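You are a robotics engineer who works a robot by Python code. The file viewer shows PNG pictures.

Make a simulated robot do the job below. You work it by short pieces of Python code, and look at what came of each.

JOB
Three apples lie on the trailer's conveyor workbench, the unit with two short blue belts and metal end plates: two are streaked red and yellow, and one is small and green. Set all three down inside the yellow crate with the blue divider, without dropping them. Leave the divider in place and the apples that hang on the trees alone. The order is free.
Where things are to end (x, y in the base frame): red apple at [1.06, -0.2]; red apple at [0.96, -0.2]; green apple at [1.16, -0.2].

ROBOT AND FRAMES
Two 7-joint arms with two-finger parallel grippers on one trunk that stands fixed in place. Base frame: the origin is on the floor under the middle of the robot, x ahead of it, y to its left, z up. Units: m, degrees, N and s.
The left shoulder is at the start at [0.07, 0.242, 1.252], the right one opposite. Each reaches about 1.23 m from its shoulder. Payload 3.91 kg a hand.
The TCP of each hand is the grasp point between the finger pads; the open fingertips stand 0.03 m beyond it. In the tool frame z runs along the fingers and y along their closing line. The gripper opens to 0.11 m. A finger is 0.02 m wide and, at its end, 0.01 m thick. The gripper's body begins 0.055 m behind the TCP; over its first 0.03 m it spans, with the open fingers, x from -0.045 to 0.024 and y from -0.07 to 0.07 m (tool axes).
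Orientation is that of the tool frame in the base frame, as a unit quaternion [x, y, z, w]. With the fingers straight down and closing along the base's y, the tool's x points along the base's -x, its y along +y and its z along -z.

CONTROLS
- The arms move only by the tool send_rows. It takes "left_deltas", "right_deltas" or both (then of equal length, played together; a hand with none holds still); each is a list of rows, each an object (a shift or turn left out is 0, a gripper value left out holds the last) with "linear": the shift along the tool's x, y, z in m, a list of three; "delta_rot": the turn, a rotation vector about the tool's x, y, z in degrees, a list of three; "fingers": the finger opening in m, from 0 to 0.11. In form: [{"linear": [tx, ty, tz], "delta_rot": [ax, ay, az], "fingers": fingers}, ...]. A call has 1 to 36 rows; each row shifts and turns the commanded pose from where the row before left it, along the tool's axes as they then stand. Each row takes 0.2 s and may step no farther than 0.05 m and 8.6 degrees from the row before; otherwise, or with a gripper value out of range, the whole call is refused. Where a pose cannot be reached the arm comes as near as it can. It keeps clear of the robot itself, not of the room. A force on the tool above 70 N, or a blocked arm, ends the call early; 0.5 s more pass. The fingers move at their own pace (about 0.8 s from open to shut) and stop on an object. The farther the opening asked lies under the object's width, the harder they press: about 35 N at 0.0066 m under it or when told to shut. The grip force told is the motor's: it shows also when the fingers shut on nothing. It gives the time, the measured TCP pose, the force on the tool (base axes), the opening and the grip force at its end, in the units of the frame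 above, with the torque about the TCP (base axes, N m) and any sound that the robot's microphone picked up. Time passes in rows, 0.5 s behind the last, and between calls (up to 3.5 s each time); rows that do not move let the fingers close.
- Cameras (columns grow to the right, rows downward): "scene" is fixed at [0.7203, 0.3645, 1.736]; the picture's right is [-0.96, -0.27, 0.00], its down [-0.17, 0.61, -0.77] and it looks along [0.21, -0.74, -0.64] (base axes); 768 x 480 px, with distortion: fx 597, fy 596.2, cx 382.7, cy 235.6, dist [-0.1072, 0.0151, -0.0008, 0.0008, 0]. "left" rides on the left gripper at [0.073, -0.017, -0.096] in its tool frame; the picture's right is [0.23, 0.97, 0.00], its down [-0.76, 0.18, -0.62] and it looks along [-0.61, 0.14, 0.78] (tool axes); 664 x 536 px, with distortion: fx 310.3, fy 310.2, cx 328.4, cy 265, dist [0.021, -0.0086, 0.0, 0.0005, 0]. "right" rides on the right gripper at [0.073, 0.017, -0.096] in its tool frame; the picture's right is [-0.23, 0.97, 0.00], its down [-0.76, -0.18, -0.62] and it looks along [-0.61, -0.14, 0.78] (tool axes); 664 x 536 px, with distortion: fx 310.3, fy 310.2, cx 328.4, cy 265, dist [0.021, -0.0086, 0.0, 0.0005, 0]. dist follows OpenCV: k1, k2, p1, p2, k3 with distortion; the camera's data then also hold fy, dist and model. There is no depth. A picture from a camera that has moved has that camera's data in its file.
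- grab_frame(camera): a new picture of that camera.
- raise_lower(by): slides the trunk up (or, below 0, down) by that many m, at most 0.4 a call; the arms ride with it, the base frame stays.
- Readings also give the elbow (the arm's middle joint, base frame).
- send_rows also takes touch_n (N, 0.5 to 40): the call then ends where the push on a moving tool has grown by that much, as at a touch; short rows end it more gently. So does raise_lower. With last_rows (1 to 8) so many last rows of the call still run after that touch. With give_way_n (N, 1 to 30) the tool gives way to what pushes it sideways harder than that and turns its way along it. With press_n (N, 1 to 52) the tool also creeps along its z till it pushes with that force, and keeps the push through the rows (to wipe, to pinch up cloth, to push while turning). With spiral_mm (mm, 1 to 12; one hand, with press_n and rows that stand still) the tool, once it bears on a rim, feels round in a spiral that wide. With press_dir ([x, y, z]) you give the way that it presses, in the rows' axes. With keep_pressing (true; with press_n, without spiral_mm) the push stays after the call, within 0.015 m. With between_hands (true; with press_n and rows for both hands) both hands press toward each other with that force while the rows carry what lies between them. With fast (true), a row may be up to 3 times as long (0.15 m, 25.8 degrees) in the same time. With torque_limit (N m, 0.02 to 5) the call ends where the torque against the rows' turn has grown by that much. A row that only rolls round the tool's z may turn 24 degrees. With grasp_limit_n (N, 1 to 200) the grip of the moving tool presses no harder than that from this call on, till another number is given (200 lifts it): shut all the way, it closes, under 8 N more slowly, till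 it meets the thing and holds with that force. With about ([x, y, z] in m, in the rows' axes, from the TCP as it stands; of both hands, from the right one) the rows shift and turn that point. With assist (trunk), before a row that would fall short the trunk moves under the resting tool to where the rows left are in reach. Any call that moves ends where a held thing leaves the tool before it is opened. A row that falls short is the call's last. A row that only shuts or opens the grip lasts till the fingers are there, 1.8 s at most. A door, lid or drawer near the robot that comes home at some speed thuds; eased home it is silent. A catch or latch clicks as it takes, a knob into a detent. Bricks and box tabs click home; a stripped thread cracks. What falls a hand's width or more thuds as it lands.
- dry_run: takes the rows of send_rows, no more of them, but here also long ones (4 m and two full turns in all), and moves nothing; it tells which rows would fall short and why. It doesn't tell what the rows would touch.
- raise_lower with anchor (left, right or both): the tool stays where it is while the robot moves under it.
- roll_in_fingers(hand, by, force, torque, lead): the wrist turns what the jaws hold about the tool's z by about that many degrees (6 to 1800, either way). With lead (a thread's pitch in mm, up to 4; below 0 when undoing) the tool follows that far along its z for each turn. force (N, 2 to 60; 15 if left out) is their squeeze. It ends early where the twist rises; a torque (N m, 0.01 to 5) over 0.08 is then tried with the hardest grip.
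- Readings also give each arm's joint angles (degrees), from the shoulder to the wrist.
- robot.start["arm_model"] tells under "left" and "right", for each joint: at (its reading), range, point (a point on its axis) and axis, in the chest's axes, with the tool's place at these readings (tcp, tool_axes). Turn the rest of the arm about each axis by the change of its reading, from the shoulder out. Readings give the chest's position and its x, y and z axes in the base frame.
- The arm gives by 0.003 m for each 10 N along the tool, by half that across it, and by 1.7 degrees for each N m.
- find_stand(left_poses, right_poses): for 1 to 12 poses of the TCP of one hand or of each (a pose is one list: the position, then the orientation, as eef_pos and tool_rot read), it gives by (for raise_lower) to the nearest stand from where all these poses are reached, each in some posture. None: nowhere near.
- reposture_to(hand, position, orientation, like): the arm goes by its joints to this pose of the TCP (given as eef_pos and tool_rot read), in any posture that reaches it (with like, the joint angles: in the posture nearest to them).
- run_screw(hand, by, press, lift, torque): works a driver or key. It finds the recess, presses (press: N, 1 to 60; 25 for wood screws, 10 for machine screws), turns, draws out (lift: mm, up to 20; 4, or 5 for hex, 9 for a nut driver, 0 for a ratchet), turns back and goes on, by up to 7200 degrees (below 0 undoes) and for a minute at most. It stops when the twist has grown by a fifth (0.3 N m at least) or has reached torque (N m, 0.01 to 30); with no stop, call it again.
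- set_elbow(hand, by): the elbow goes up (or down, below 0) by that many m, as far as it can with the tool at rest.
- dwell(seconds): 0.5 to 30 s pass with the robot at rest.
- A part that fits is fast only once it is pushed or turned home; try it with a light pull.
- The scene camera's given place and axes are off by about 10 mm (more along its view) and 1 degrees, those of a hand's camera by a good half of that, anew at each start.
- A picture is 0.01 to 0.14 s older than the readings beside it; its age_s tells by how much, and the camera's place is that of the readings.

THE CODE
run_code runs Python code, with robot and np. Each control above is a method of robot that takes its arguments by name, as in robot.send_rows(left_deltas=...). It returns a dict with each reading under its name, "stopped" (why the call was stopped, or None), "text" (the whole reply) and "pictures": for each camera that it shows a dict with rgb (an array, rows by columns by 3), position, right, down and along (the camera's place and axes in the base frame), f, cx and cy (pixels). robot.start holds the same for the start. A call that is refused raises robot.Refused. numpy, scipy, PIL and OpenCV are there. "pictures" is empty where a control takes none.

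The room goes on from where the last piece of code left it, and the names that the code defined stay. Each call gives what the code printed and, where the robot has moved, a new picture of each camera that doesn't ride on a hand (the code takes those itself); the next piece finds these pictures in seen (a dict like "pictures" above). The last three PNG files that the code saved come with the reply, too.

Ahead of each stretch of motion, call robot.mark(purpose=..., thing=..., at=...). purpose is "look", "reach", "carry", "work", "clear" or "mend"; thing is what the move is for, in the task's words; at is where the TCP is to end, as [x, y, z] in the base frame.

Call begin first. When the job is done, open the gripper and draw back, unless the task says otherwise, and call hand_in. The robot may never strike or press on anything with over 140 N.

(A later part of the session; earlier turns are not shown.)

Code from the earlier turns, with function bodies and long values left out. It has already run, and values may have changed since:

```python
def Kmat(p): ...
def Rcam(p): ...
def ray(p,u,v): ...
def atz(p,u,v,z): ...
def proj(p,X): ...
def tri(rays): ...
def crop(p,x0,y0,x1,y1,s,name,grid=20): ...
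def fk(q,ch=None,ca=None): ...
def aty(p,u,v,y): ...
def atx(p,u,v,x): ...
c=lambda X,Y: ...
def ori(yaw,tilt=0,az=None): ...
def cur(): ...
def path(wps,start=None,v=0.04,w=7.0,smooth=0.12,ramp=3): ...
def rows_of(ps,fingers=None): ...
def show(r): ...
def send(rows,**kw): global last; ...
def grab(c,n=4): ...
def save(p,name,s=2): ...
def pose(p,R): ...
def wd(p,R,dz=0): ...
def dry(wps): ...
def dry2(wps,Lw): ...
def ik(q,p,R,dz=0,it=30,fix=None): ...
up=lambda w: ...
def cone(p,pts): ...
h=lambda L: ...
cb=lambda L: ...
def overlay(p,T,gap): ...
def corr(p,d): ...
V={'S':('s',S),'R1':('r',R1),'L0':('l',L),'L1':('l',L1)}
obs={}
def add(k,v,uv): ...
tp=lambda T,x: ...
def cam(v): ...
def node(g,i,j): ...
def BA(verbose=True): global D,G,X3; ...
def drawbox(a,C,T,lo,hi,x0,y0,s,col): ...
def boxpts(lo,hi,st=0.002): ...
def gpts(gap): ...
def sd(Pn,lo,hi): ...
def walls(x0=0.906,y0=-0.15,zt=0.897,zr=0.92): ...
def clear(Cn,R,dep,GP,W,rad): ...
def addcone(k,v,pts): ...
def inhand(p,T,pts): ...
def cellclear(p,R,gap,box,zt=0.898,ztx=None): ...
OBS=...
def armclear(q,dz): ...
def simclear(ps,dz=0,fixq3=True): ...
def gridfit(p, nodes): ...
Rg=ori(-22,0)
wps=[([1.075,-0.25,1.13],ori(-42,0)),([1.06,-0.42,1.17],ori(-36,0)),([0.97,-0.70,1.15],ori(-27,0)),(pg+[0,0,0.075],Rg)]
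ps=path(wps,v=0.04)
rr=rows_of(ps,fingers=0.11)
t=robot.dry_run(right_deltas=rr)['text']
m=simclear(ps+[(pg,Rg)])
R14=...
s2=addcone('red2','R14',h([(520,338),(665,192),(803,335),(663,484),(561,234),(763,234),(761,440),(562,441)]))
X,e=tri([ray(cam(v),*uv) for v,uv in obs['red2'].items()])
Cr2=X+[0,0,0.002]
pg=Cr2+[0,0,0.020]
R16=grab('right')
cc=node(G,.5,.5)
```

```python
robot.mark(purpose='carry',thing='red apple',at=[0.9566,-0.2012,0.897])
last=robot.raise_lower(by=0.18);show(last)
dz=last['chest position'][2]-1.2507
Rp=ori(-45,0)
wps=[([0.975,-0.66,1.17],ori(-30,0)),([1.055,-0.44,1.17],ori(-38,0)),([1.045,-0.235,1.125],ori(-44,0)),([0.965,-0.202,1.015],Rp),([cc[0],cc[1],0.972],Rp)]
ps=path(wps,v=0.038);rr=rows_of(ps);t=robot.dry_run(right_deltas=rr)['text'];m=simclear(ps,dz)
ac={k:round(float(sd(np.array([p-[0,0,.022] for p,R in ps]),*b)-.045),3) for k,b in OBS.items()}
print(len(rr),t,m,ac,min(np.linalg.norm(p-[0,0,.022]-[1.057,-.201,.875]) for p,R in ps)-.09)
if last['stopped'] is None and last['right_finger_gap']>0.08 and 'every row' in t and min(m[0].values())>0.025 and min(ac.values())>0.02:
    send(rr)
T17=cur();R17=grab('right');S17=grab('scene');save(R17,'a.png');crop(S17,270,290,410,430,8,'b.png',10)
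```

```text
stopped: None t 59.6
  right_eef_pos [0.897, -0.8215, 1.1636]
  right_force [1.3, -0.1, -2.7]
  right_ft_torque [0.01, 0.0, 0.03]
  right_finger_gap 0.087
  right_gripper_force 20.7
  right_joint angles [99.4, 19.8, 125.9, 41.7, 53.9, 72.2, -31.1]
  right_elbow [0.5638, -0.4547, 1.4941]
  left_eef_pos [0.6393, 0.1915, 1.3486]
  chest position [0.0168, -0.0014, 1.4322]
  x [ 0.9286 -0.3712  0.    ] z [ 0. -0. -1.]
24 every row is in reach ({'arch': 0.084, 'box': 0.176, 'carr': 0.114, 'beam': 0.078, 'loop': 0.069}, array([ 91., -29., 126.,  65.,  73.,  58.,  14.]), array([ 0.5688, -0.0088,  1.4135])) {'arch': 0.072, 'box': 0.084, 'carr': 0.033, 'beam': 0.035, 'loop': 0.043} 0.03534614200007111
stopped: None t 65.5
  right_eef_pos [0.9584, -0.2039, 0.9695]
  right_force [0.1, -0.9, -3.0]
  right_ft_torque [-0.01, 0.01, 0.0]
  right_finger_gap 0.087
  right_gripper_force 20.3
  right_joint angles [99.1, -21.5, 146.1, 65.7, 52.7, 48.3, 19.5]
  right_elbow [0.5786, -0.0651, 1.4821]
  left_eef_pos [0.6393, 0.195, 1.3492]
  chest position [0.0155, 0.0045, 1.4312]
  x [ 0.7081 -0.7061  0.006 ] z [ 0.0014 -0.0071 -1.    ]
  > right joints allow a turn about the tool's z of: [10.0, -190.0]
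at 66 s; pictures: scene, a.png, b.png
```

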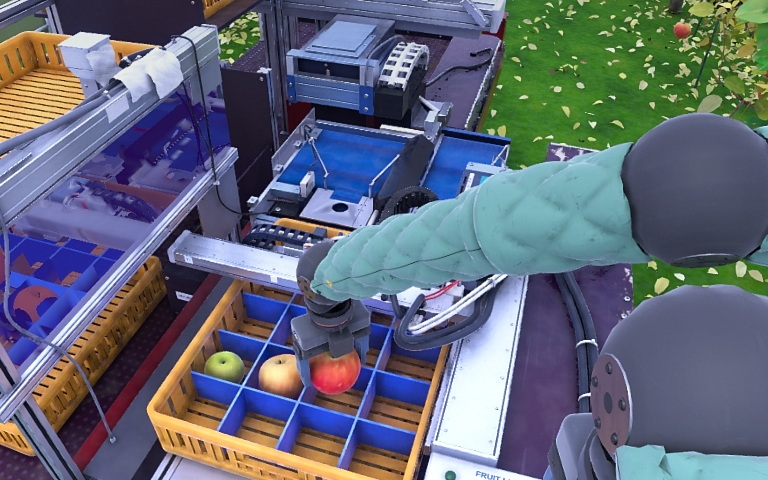

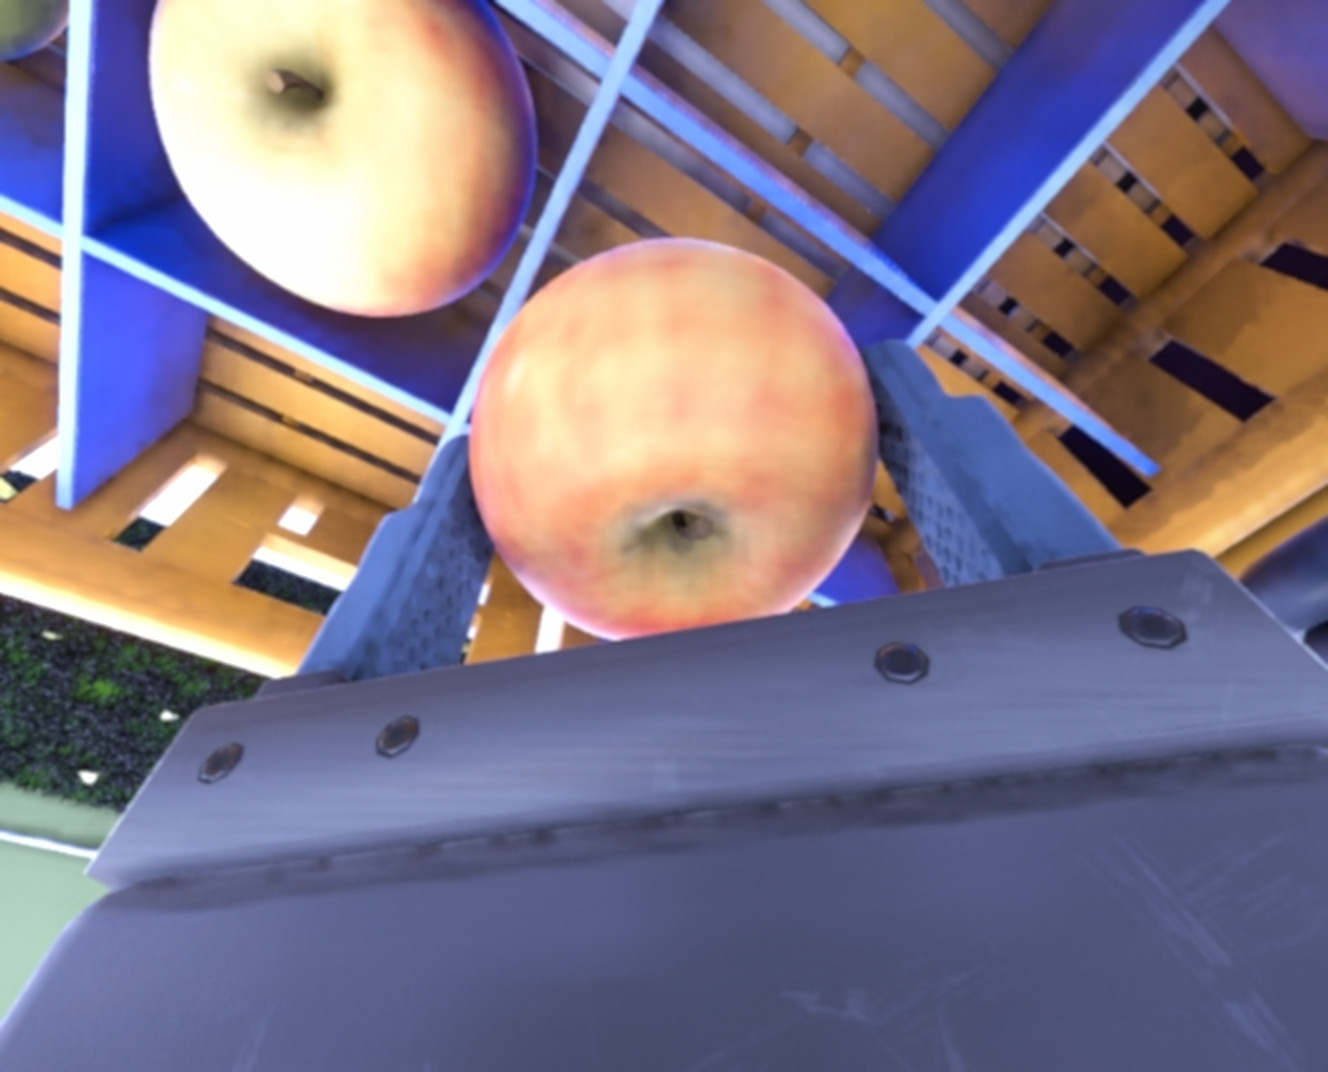

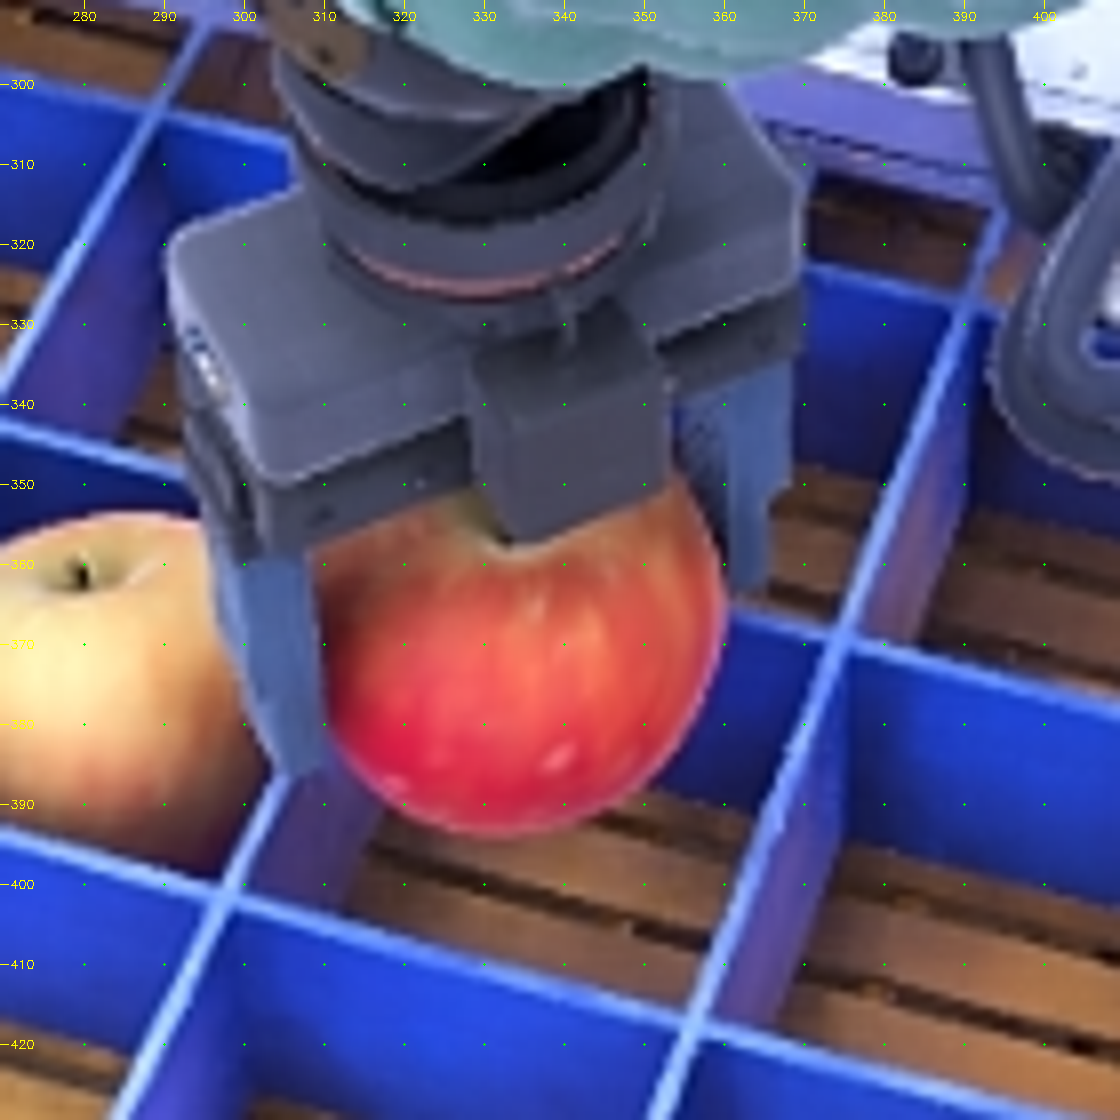

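```python
dh,r_=gridfit(R17,{(1,1):(615,76),(0,1):(940,312),(1,0):(456,423),(2,0):(72,236)});pt=T17[0]+dh;print(pt,r_)
p0,R0=cur();d=np.r_[(cc-(0.6*pt+0.4*p0))[:2],0];print(d)
if np.linalg.norm(d)<0.008:
    zs=np.linspace(0,0.888-p0[2],18)[1:]
    ps=[(p0,R0)]+[(p0+d*min(1,(i+1)/2)+[0,0,z],R0) for i,z in enumerate(zs)]
    send(rows_of(ps),touch_n=4)
    T18=cur();R18=grab('right');S18=grab('scene');save(R18,'a.png');crop(S18,270,300,410,440,8,'b.png',10)
```

```text
[ 0.9619 -0.2017  0.9682] [ 1.1 -0.3 -1.1  1.4  0.3 -0.3 -0.5 -0.7]
[-0.004   0.0014  0.    ]
stopped: stopped in row 16 (right hand): the force on the tool changed by as much as was asked; the commanded pose now lies on the row's line, as far along as the tool got t 69.3
  right_eef_pos [0.9559, -0.2024, 0.9032]
  right_force [-0.1, -0.9, 0.4]
  right_ft_torque [0.1, 0.01, -0.04]
  right_finger_gap 0.087
  right_gripper_force 20.6
  right_joint angles [92.2, -21.4, 142.4, 61.3, 57.1, 47.2, 18.8]
  right_elbow [0.5827, -0.0684, 1.4244]
  left_eef_pos [0.6402, 0.1951, 1.3474]
  chest position [0.0164, 0.0049, 1.4326]
  x [ 0.7081 -0.7061  0.0052] z [ 0.0022 -0.0052 -1.    ]
  > right joints allow a turn about the tool's z of: [20.0, -190.0]
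  > stopped in row 16 (right hand): the force on the tool changed by as much as was asked; the commanded pose now lies on the row's line, as far along as the tool got
at 69 s; pictures: scene, a.png, b.png
```

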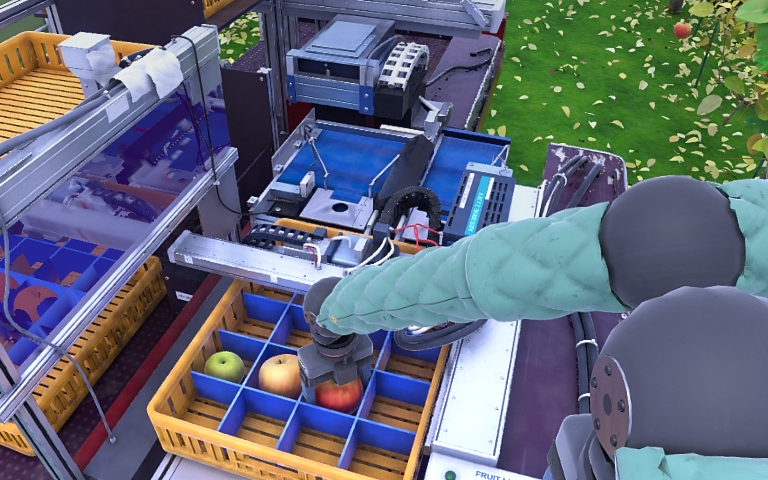

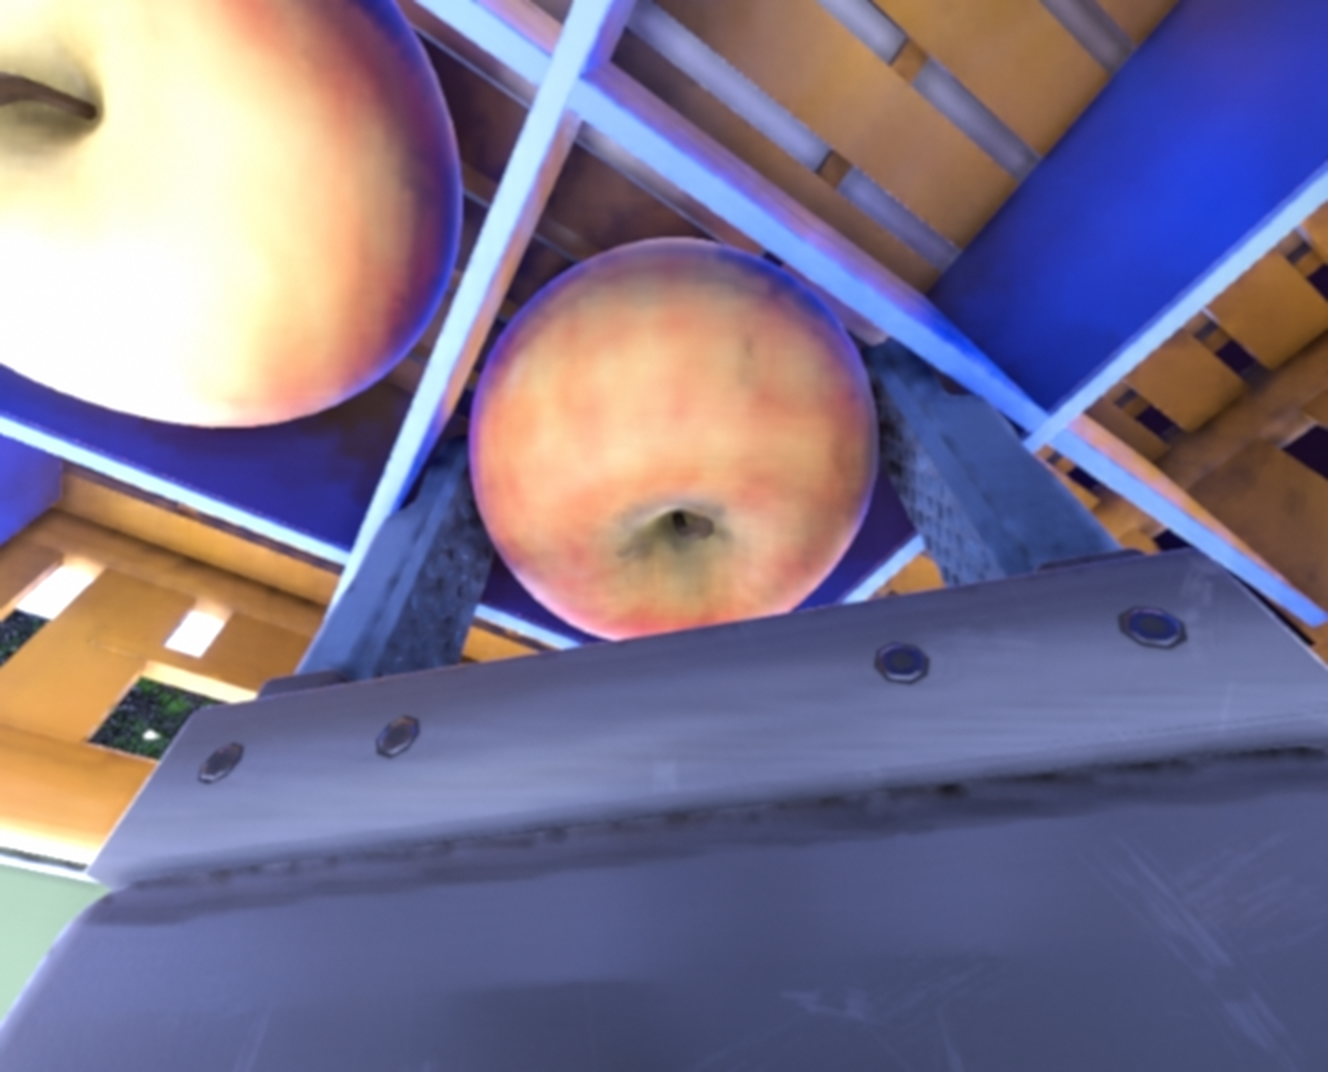

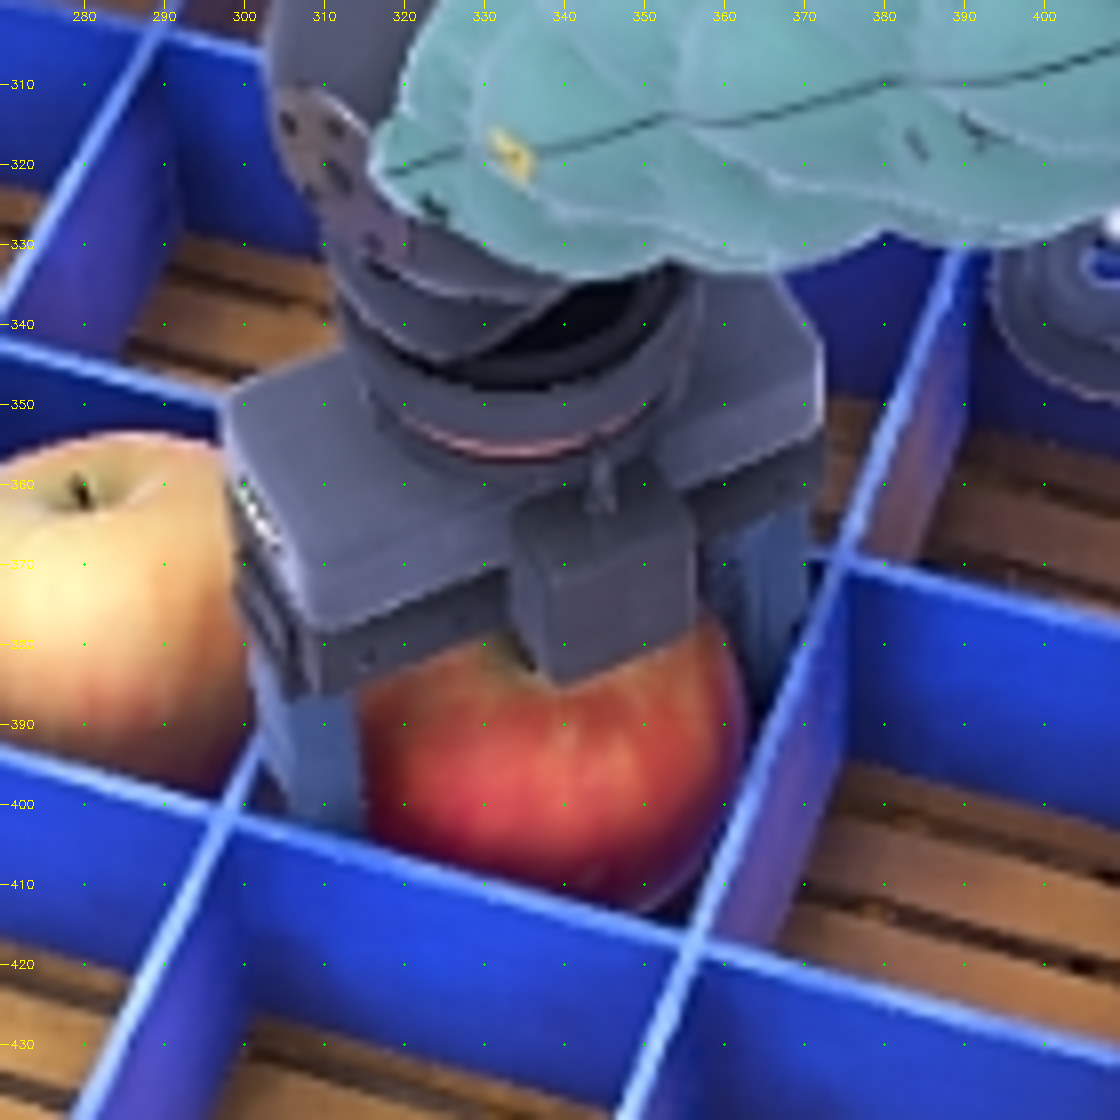

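```python
dh,r_=gridfit(R18,{(1,1):(561,80),(0,1):(1052,428),(1,0):(357,562)});print(T18[0]+dh,r_)
p0,R0=cur()
robot.mark(purpose='clear',thing='red apple',at=[1.02,-0.21,1.13])
ps=[(p0,R0)]+[(p0+[0,0,z],R0) for z in (.004,.010,.02,.035,.055)]+[(p0+d,R0) for d in np.array([[.008,0,.08],[.02,-.002,.11],[.033,-.004,.14],[.045,-.005,.17],[.055,-.006,.198],[.061,-.007,.217],[.064,-.008,.227]])]
rr=[{'fingers':0.093},{'linear':[0,0,0]}]+rows_of(ps);rr[9]['fingers']=0.11
t=robot.dry_run(right_deltas=rr)['text'];print(t)
if 'every row' in t: send(rr)
T19=cur();R19=grab('right');S19=grab('scene');save(R19,'a.png');crop(S19,130,250,470,480,4,'b.png')
```

```text
[ 0.9582 -0.2013  0.9019] [ 0.3 -0.8 -0.7  0.9  0.4  0.2]
every row is in reach
stopped: None t 73.0
  right_eef_pos [1.0182, -0.2091, 1.128]
  right_force [0.4, -0.4, 0.1]
  right_ft_torque [0.0, -0.02, 0.01]
  right_finger_gap 0.1099
  right_gripper_force 0.1
  right_joint angles [105.2, -21.1, 140.2, 59.4, 51.1, 61.7, 23.1]
  right_elbow [0.5735, -0.0695, 1.5434]
  left_eef_pos [0.6398, 0.1953, 1.3476]
  chest position [0.0162, 0.0049, 1.4329]
  x [ 0.7081 -0.7061  0.006 ] z [ 0.0014 -0.0071 -1.    ]
  > right joints allow a turn about the tool's z of: [20.0, -200.0]
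at 73 s; pictures: scene, a.png, b.png
```

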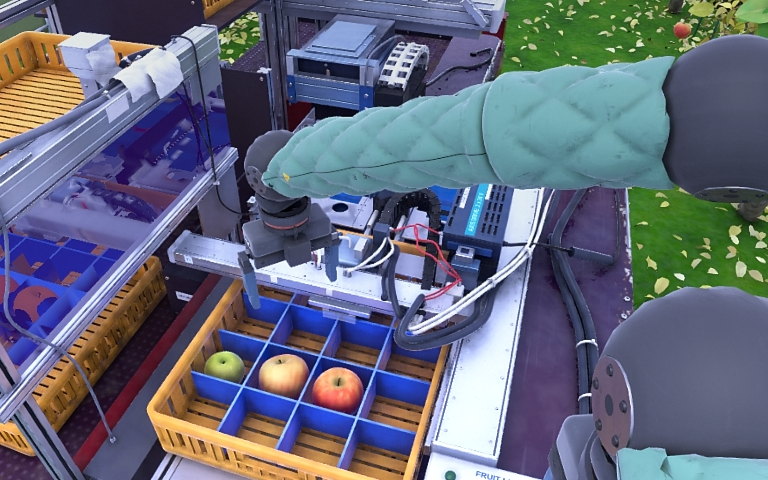

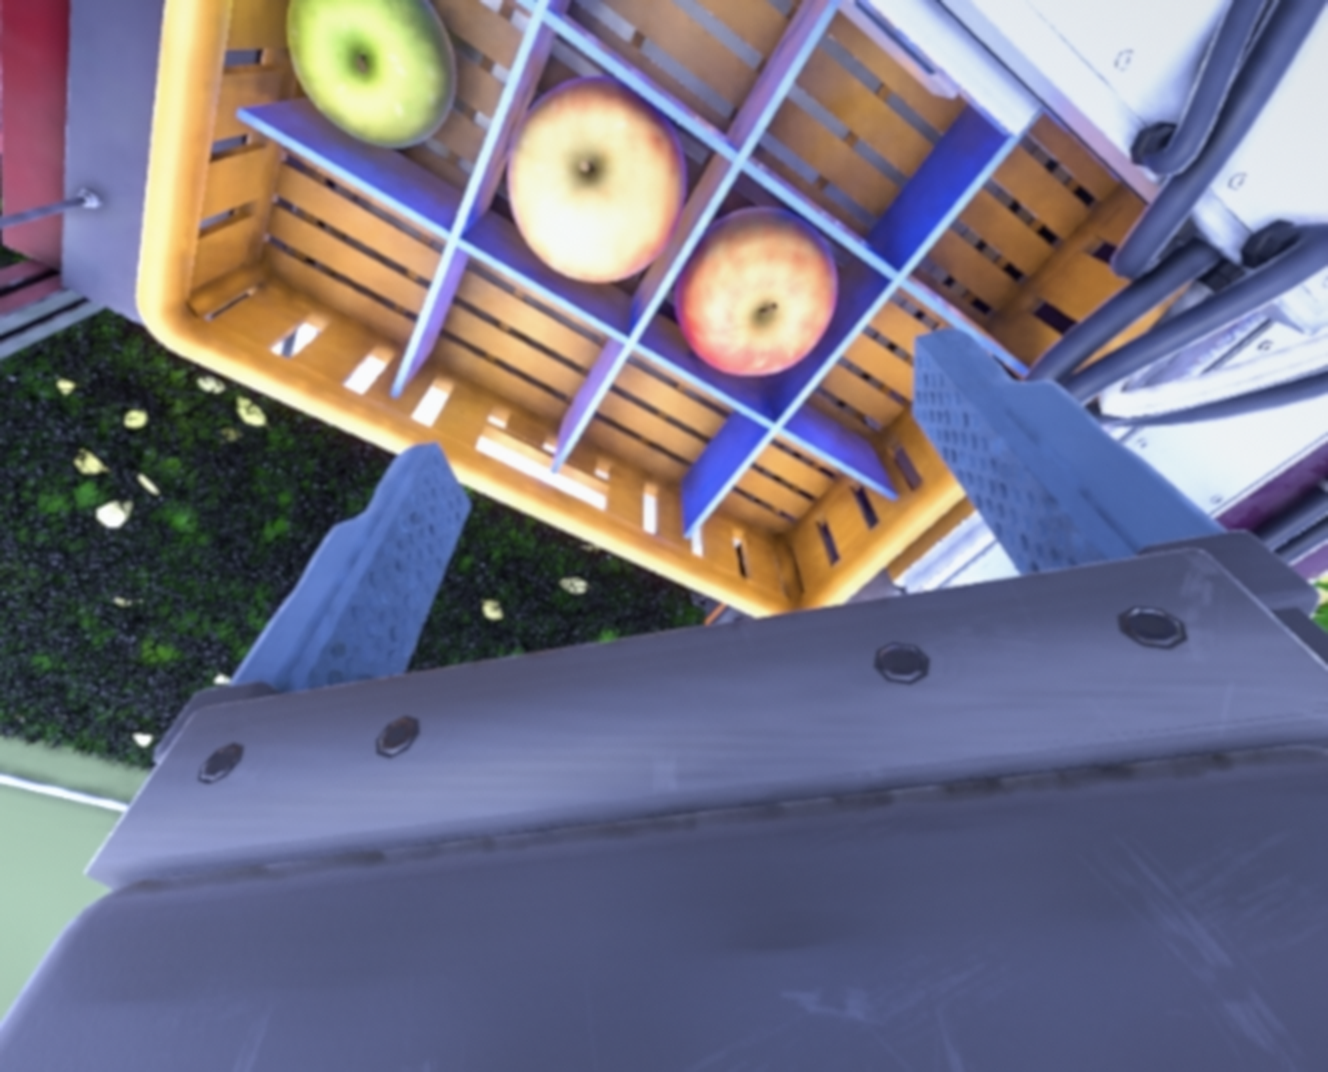

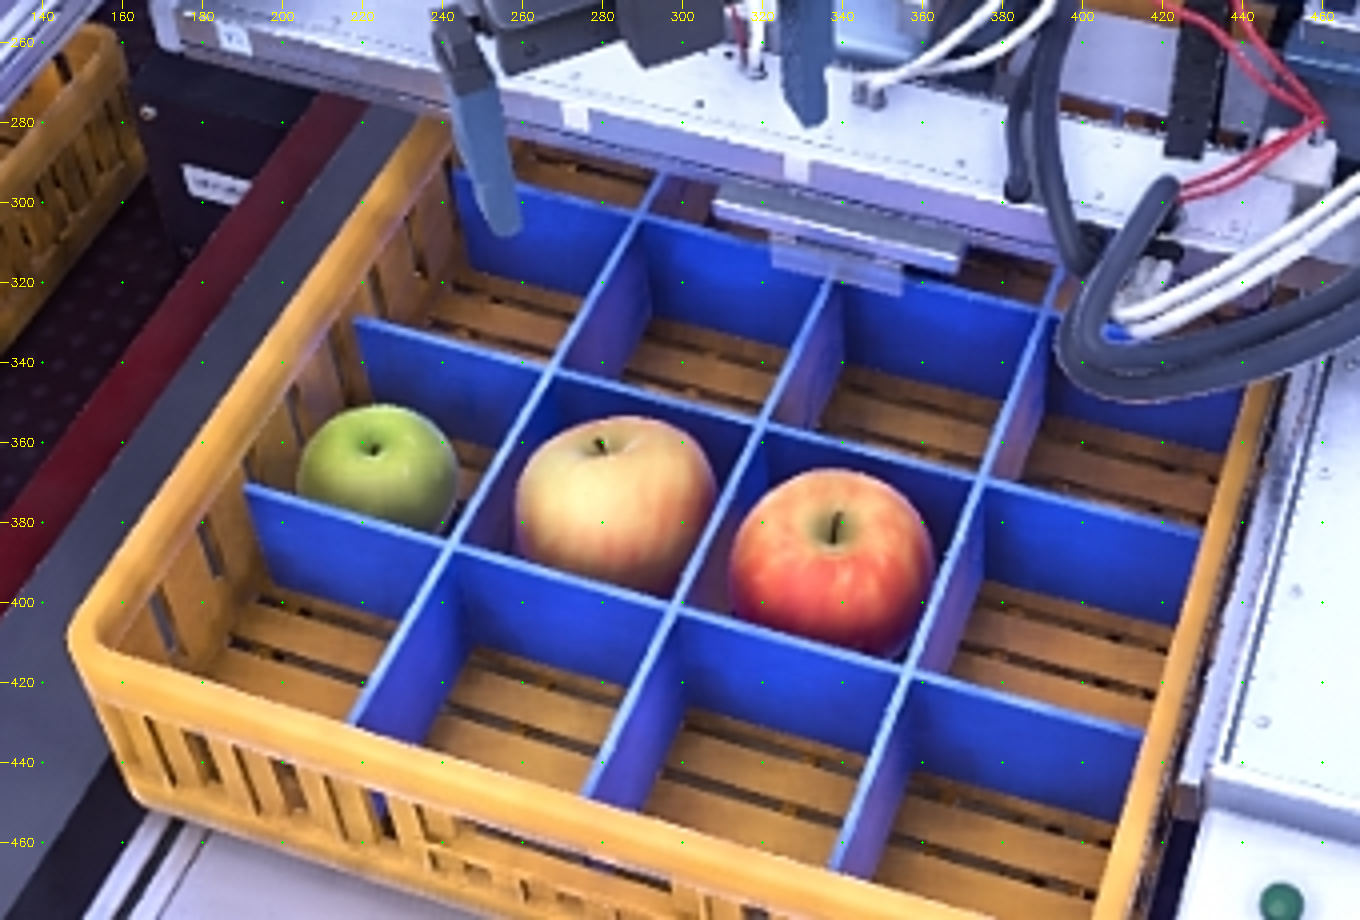

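```python
Cq=corr(R19,D['r']);Cs=cam('S')
for k,a,b in [('green',[(287,25),(395,148),(456,80),(430,5),(320,108)],[(297,480),(380,404),(459,480),(445,523)]),('red1',[(508,175),(595,77),(686,185),(603,283)],[(515,510),(630,416),(716,495),(690,570)]),('red2',[(675,295),(762,207),(838,290),(750,377)],[(729,565),(833,467),(935,570),(890,655)])]:
    print(k,tri([cone(Cq,h(a))[0],cone(Cs,[c(*u) for u in b])[0]]))
print('divider shift',atz(Cs,*c(673,608),G[2])-atz(Cs,*c(668,611),G[2]))
save(grab('left'),'a.png')
```

```text
green (array([ 1.1664, -0.195 ,  0.8621]), [0.0008918794001809261, 0.0008918794001806134])
red1 (array([ 1.054 , -0.2052,  0.8762]), [0.0009502512055433703, 0.0009502512055435843])
red2 (array([ 0.9547, -0.2043,  0.8775]), [7.399125859972768e-05, 7.399125859975137e-05])
divider shift [-0.0014 -0.002   0.    ]
at 73 s; pictures: a.png
```

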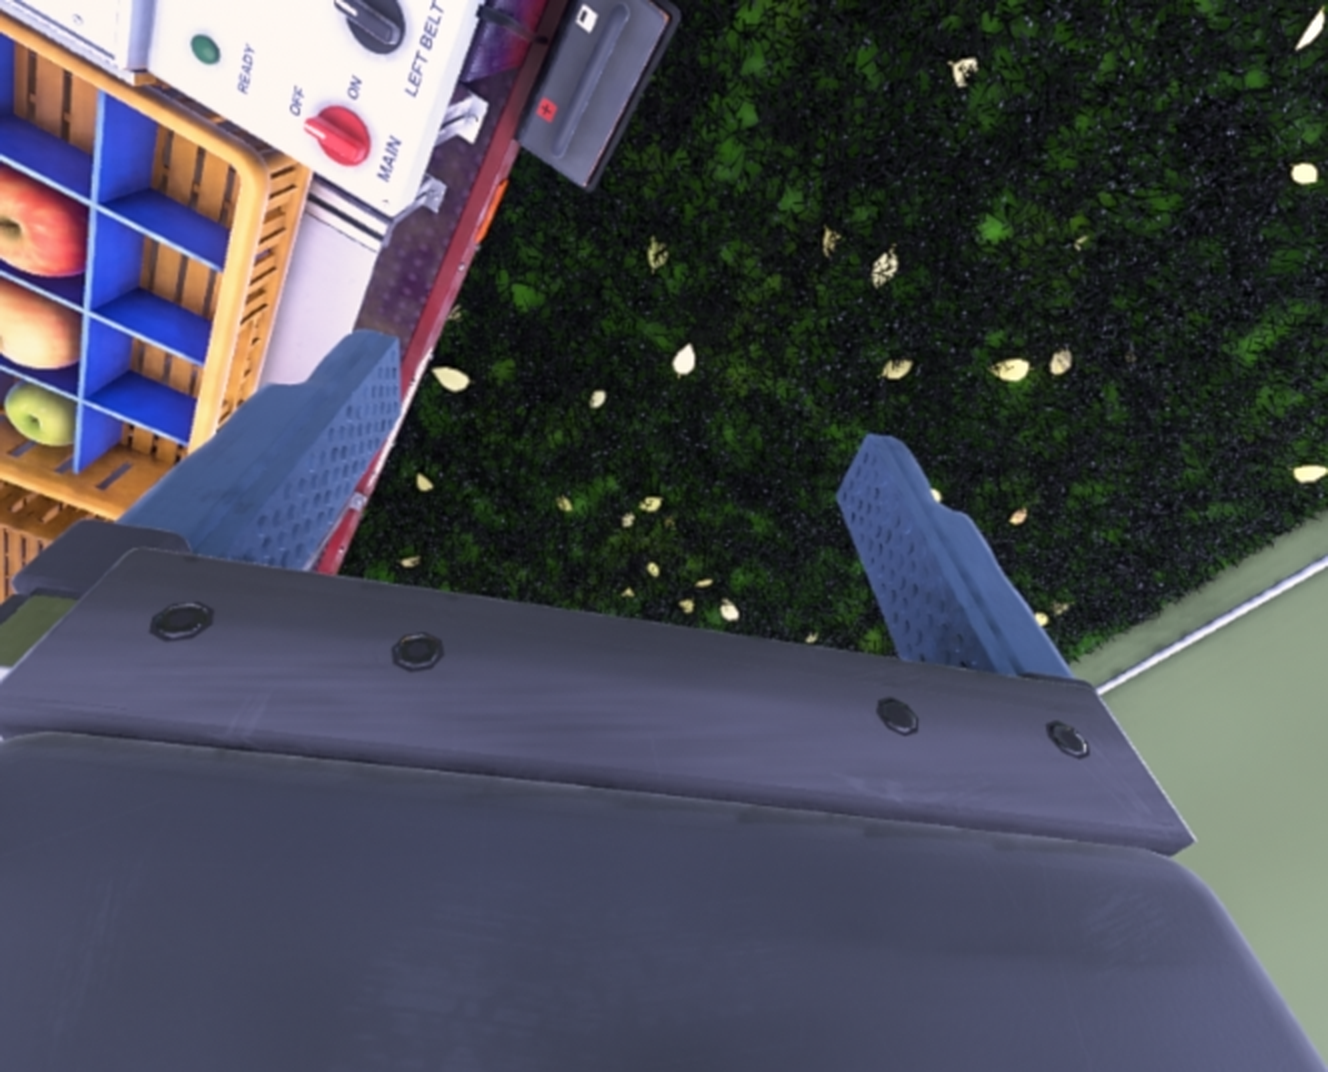

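Request:
hand_in()

```text
Handed in.
```

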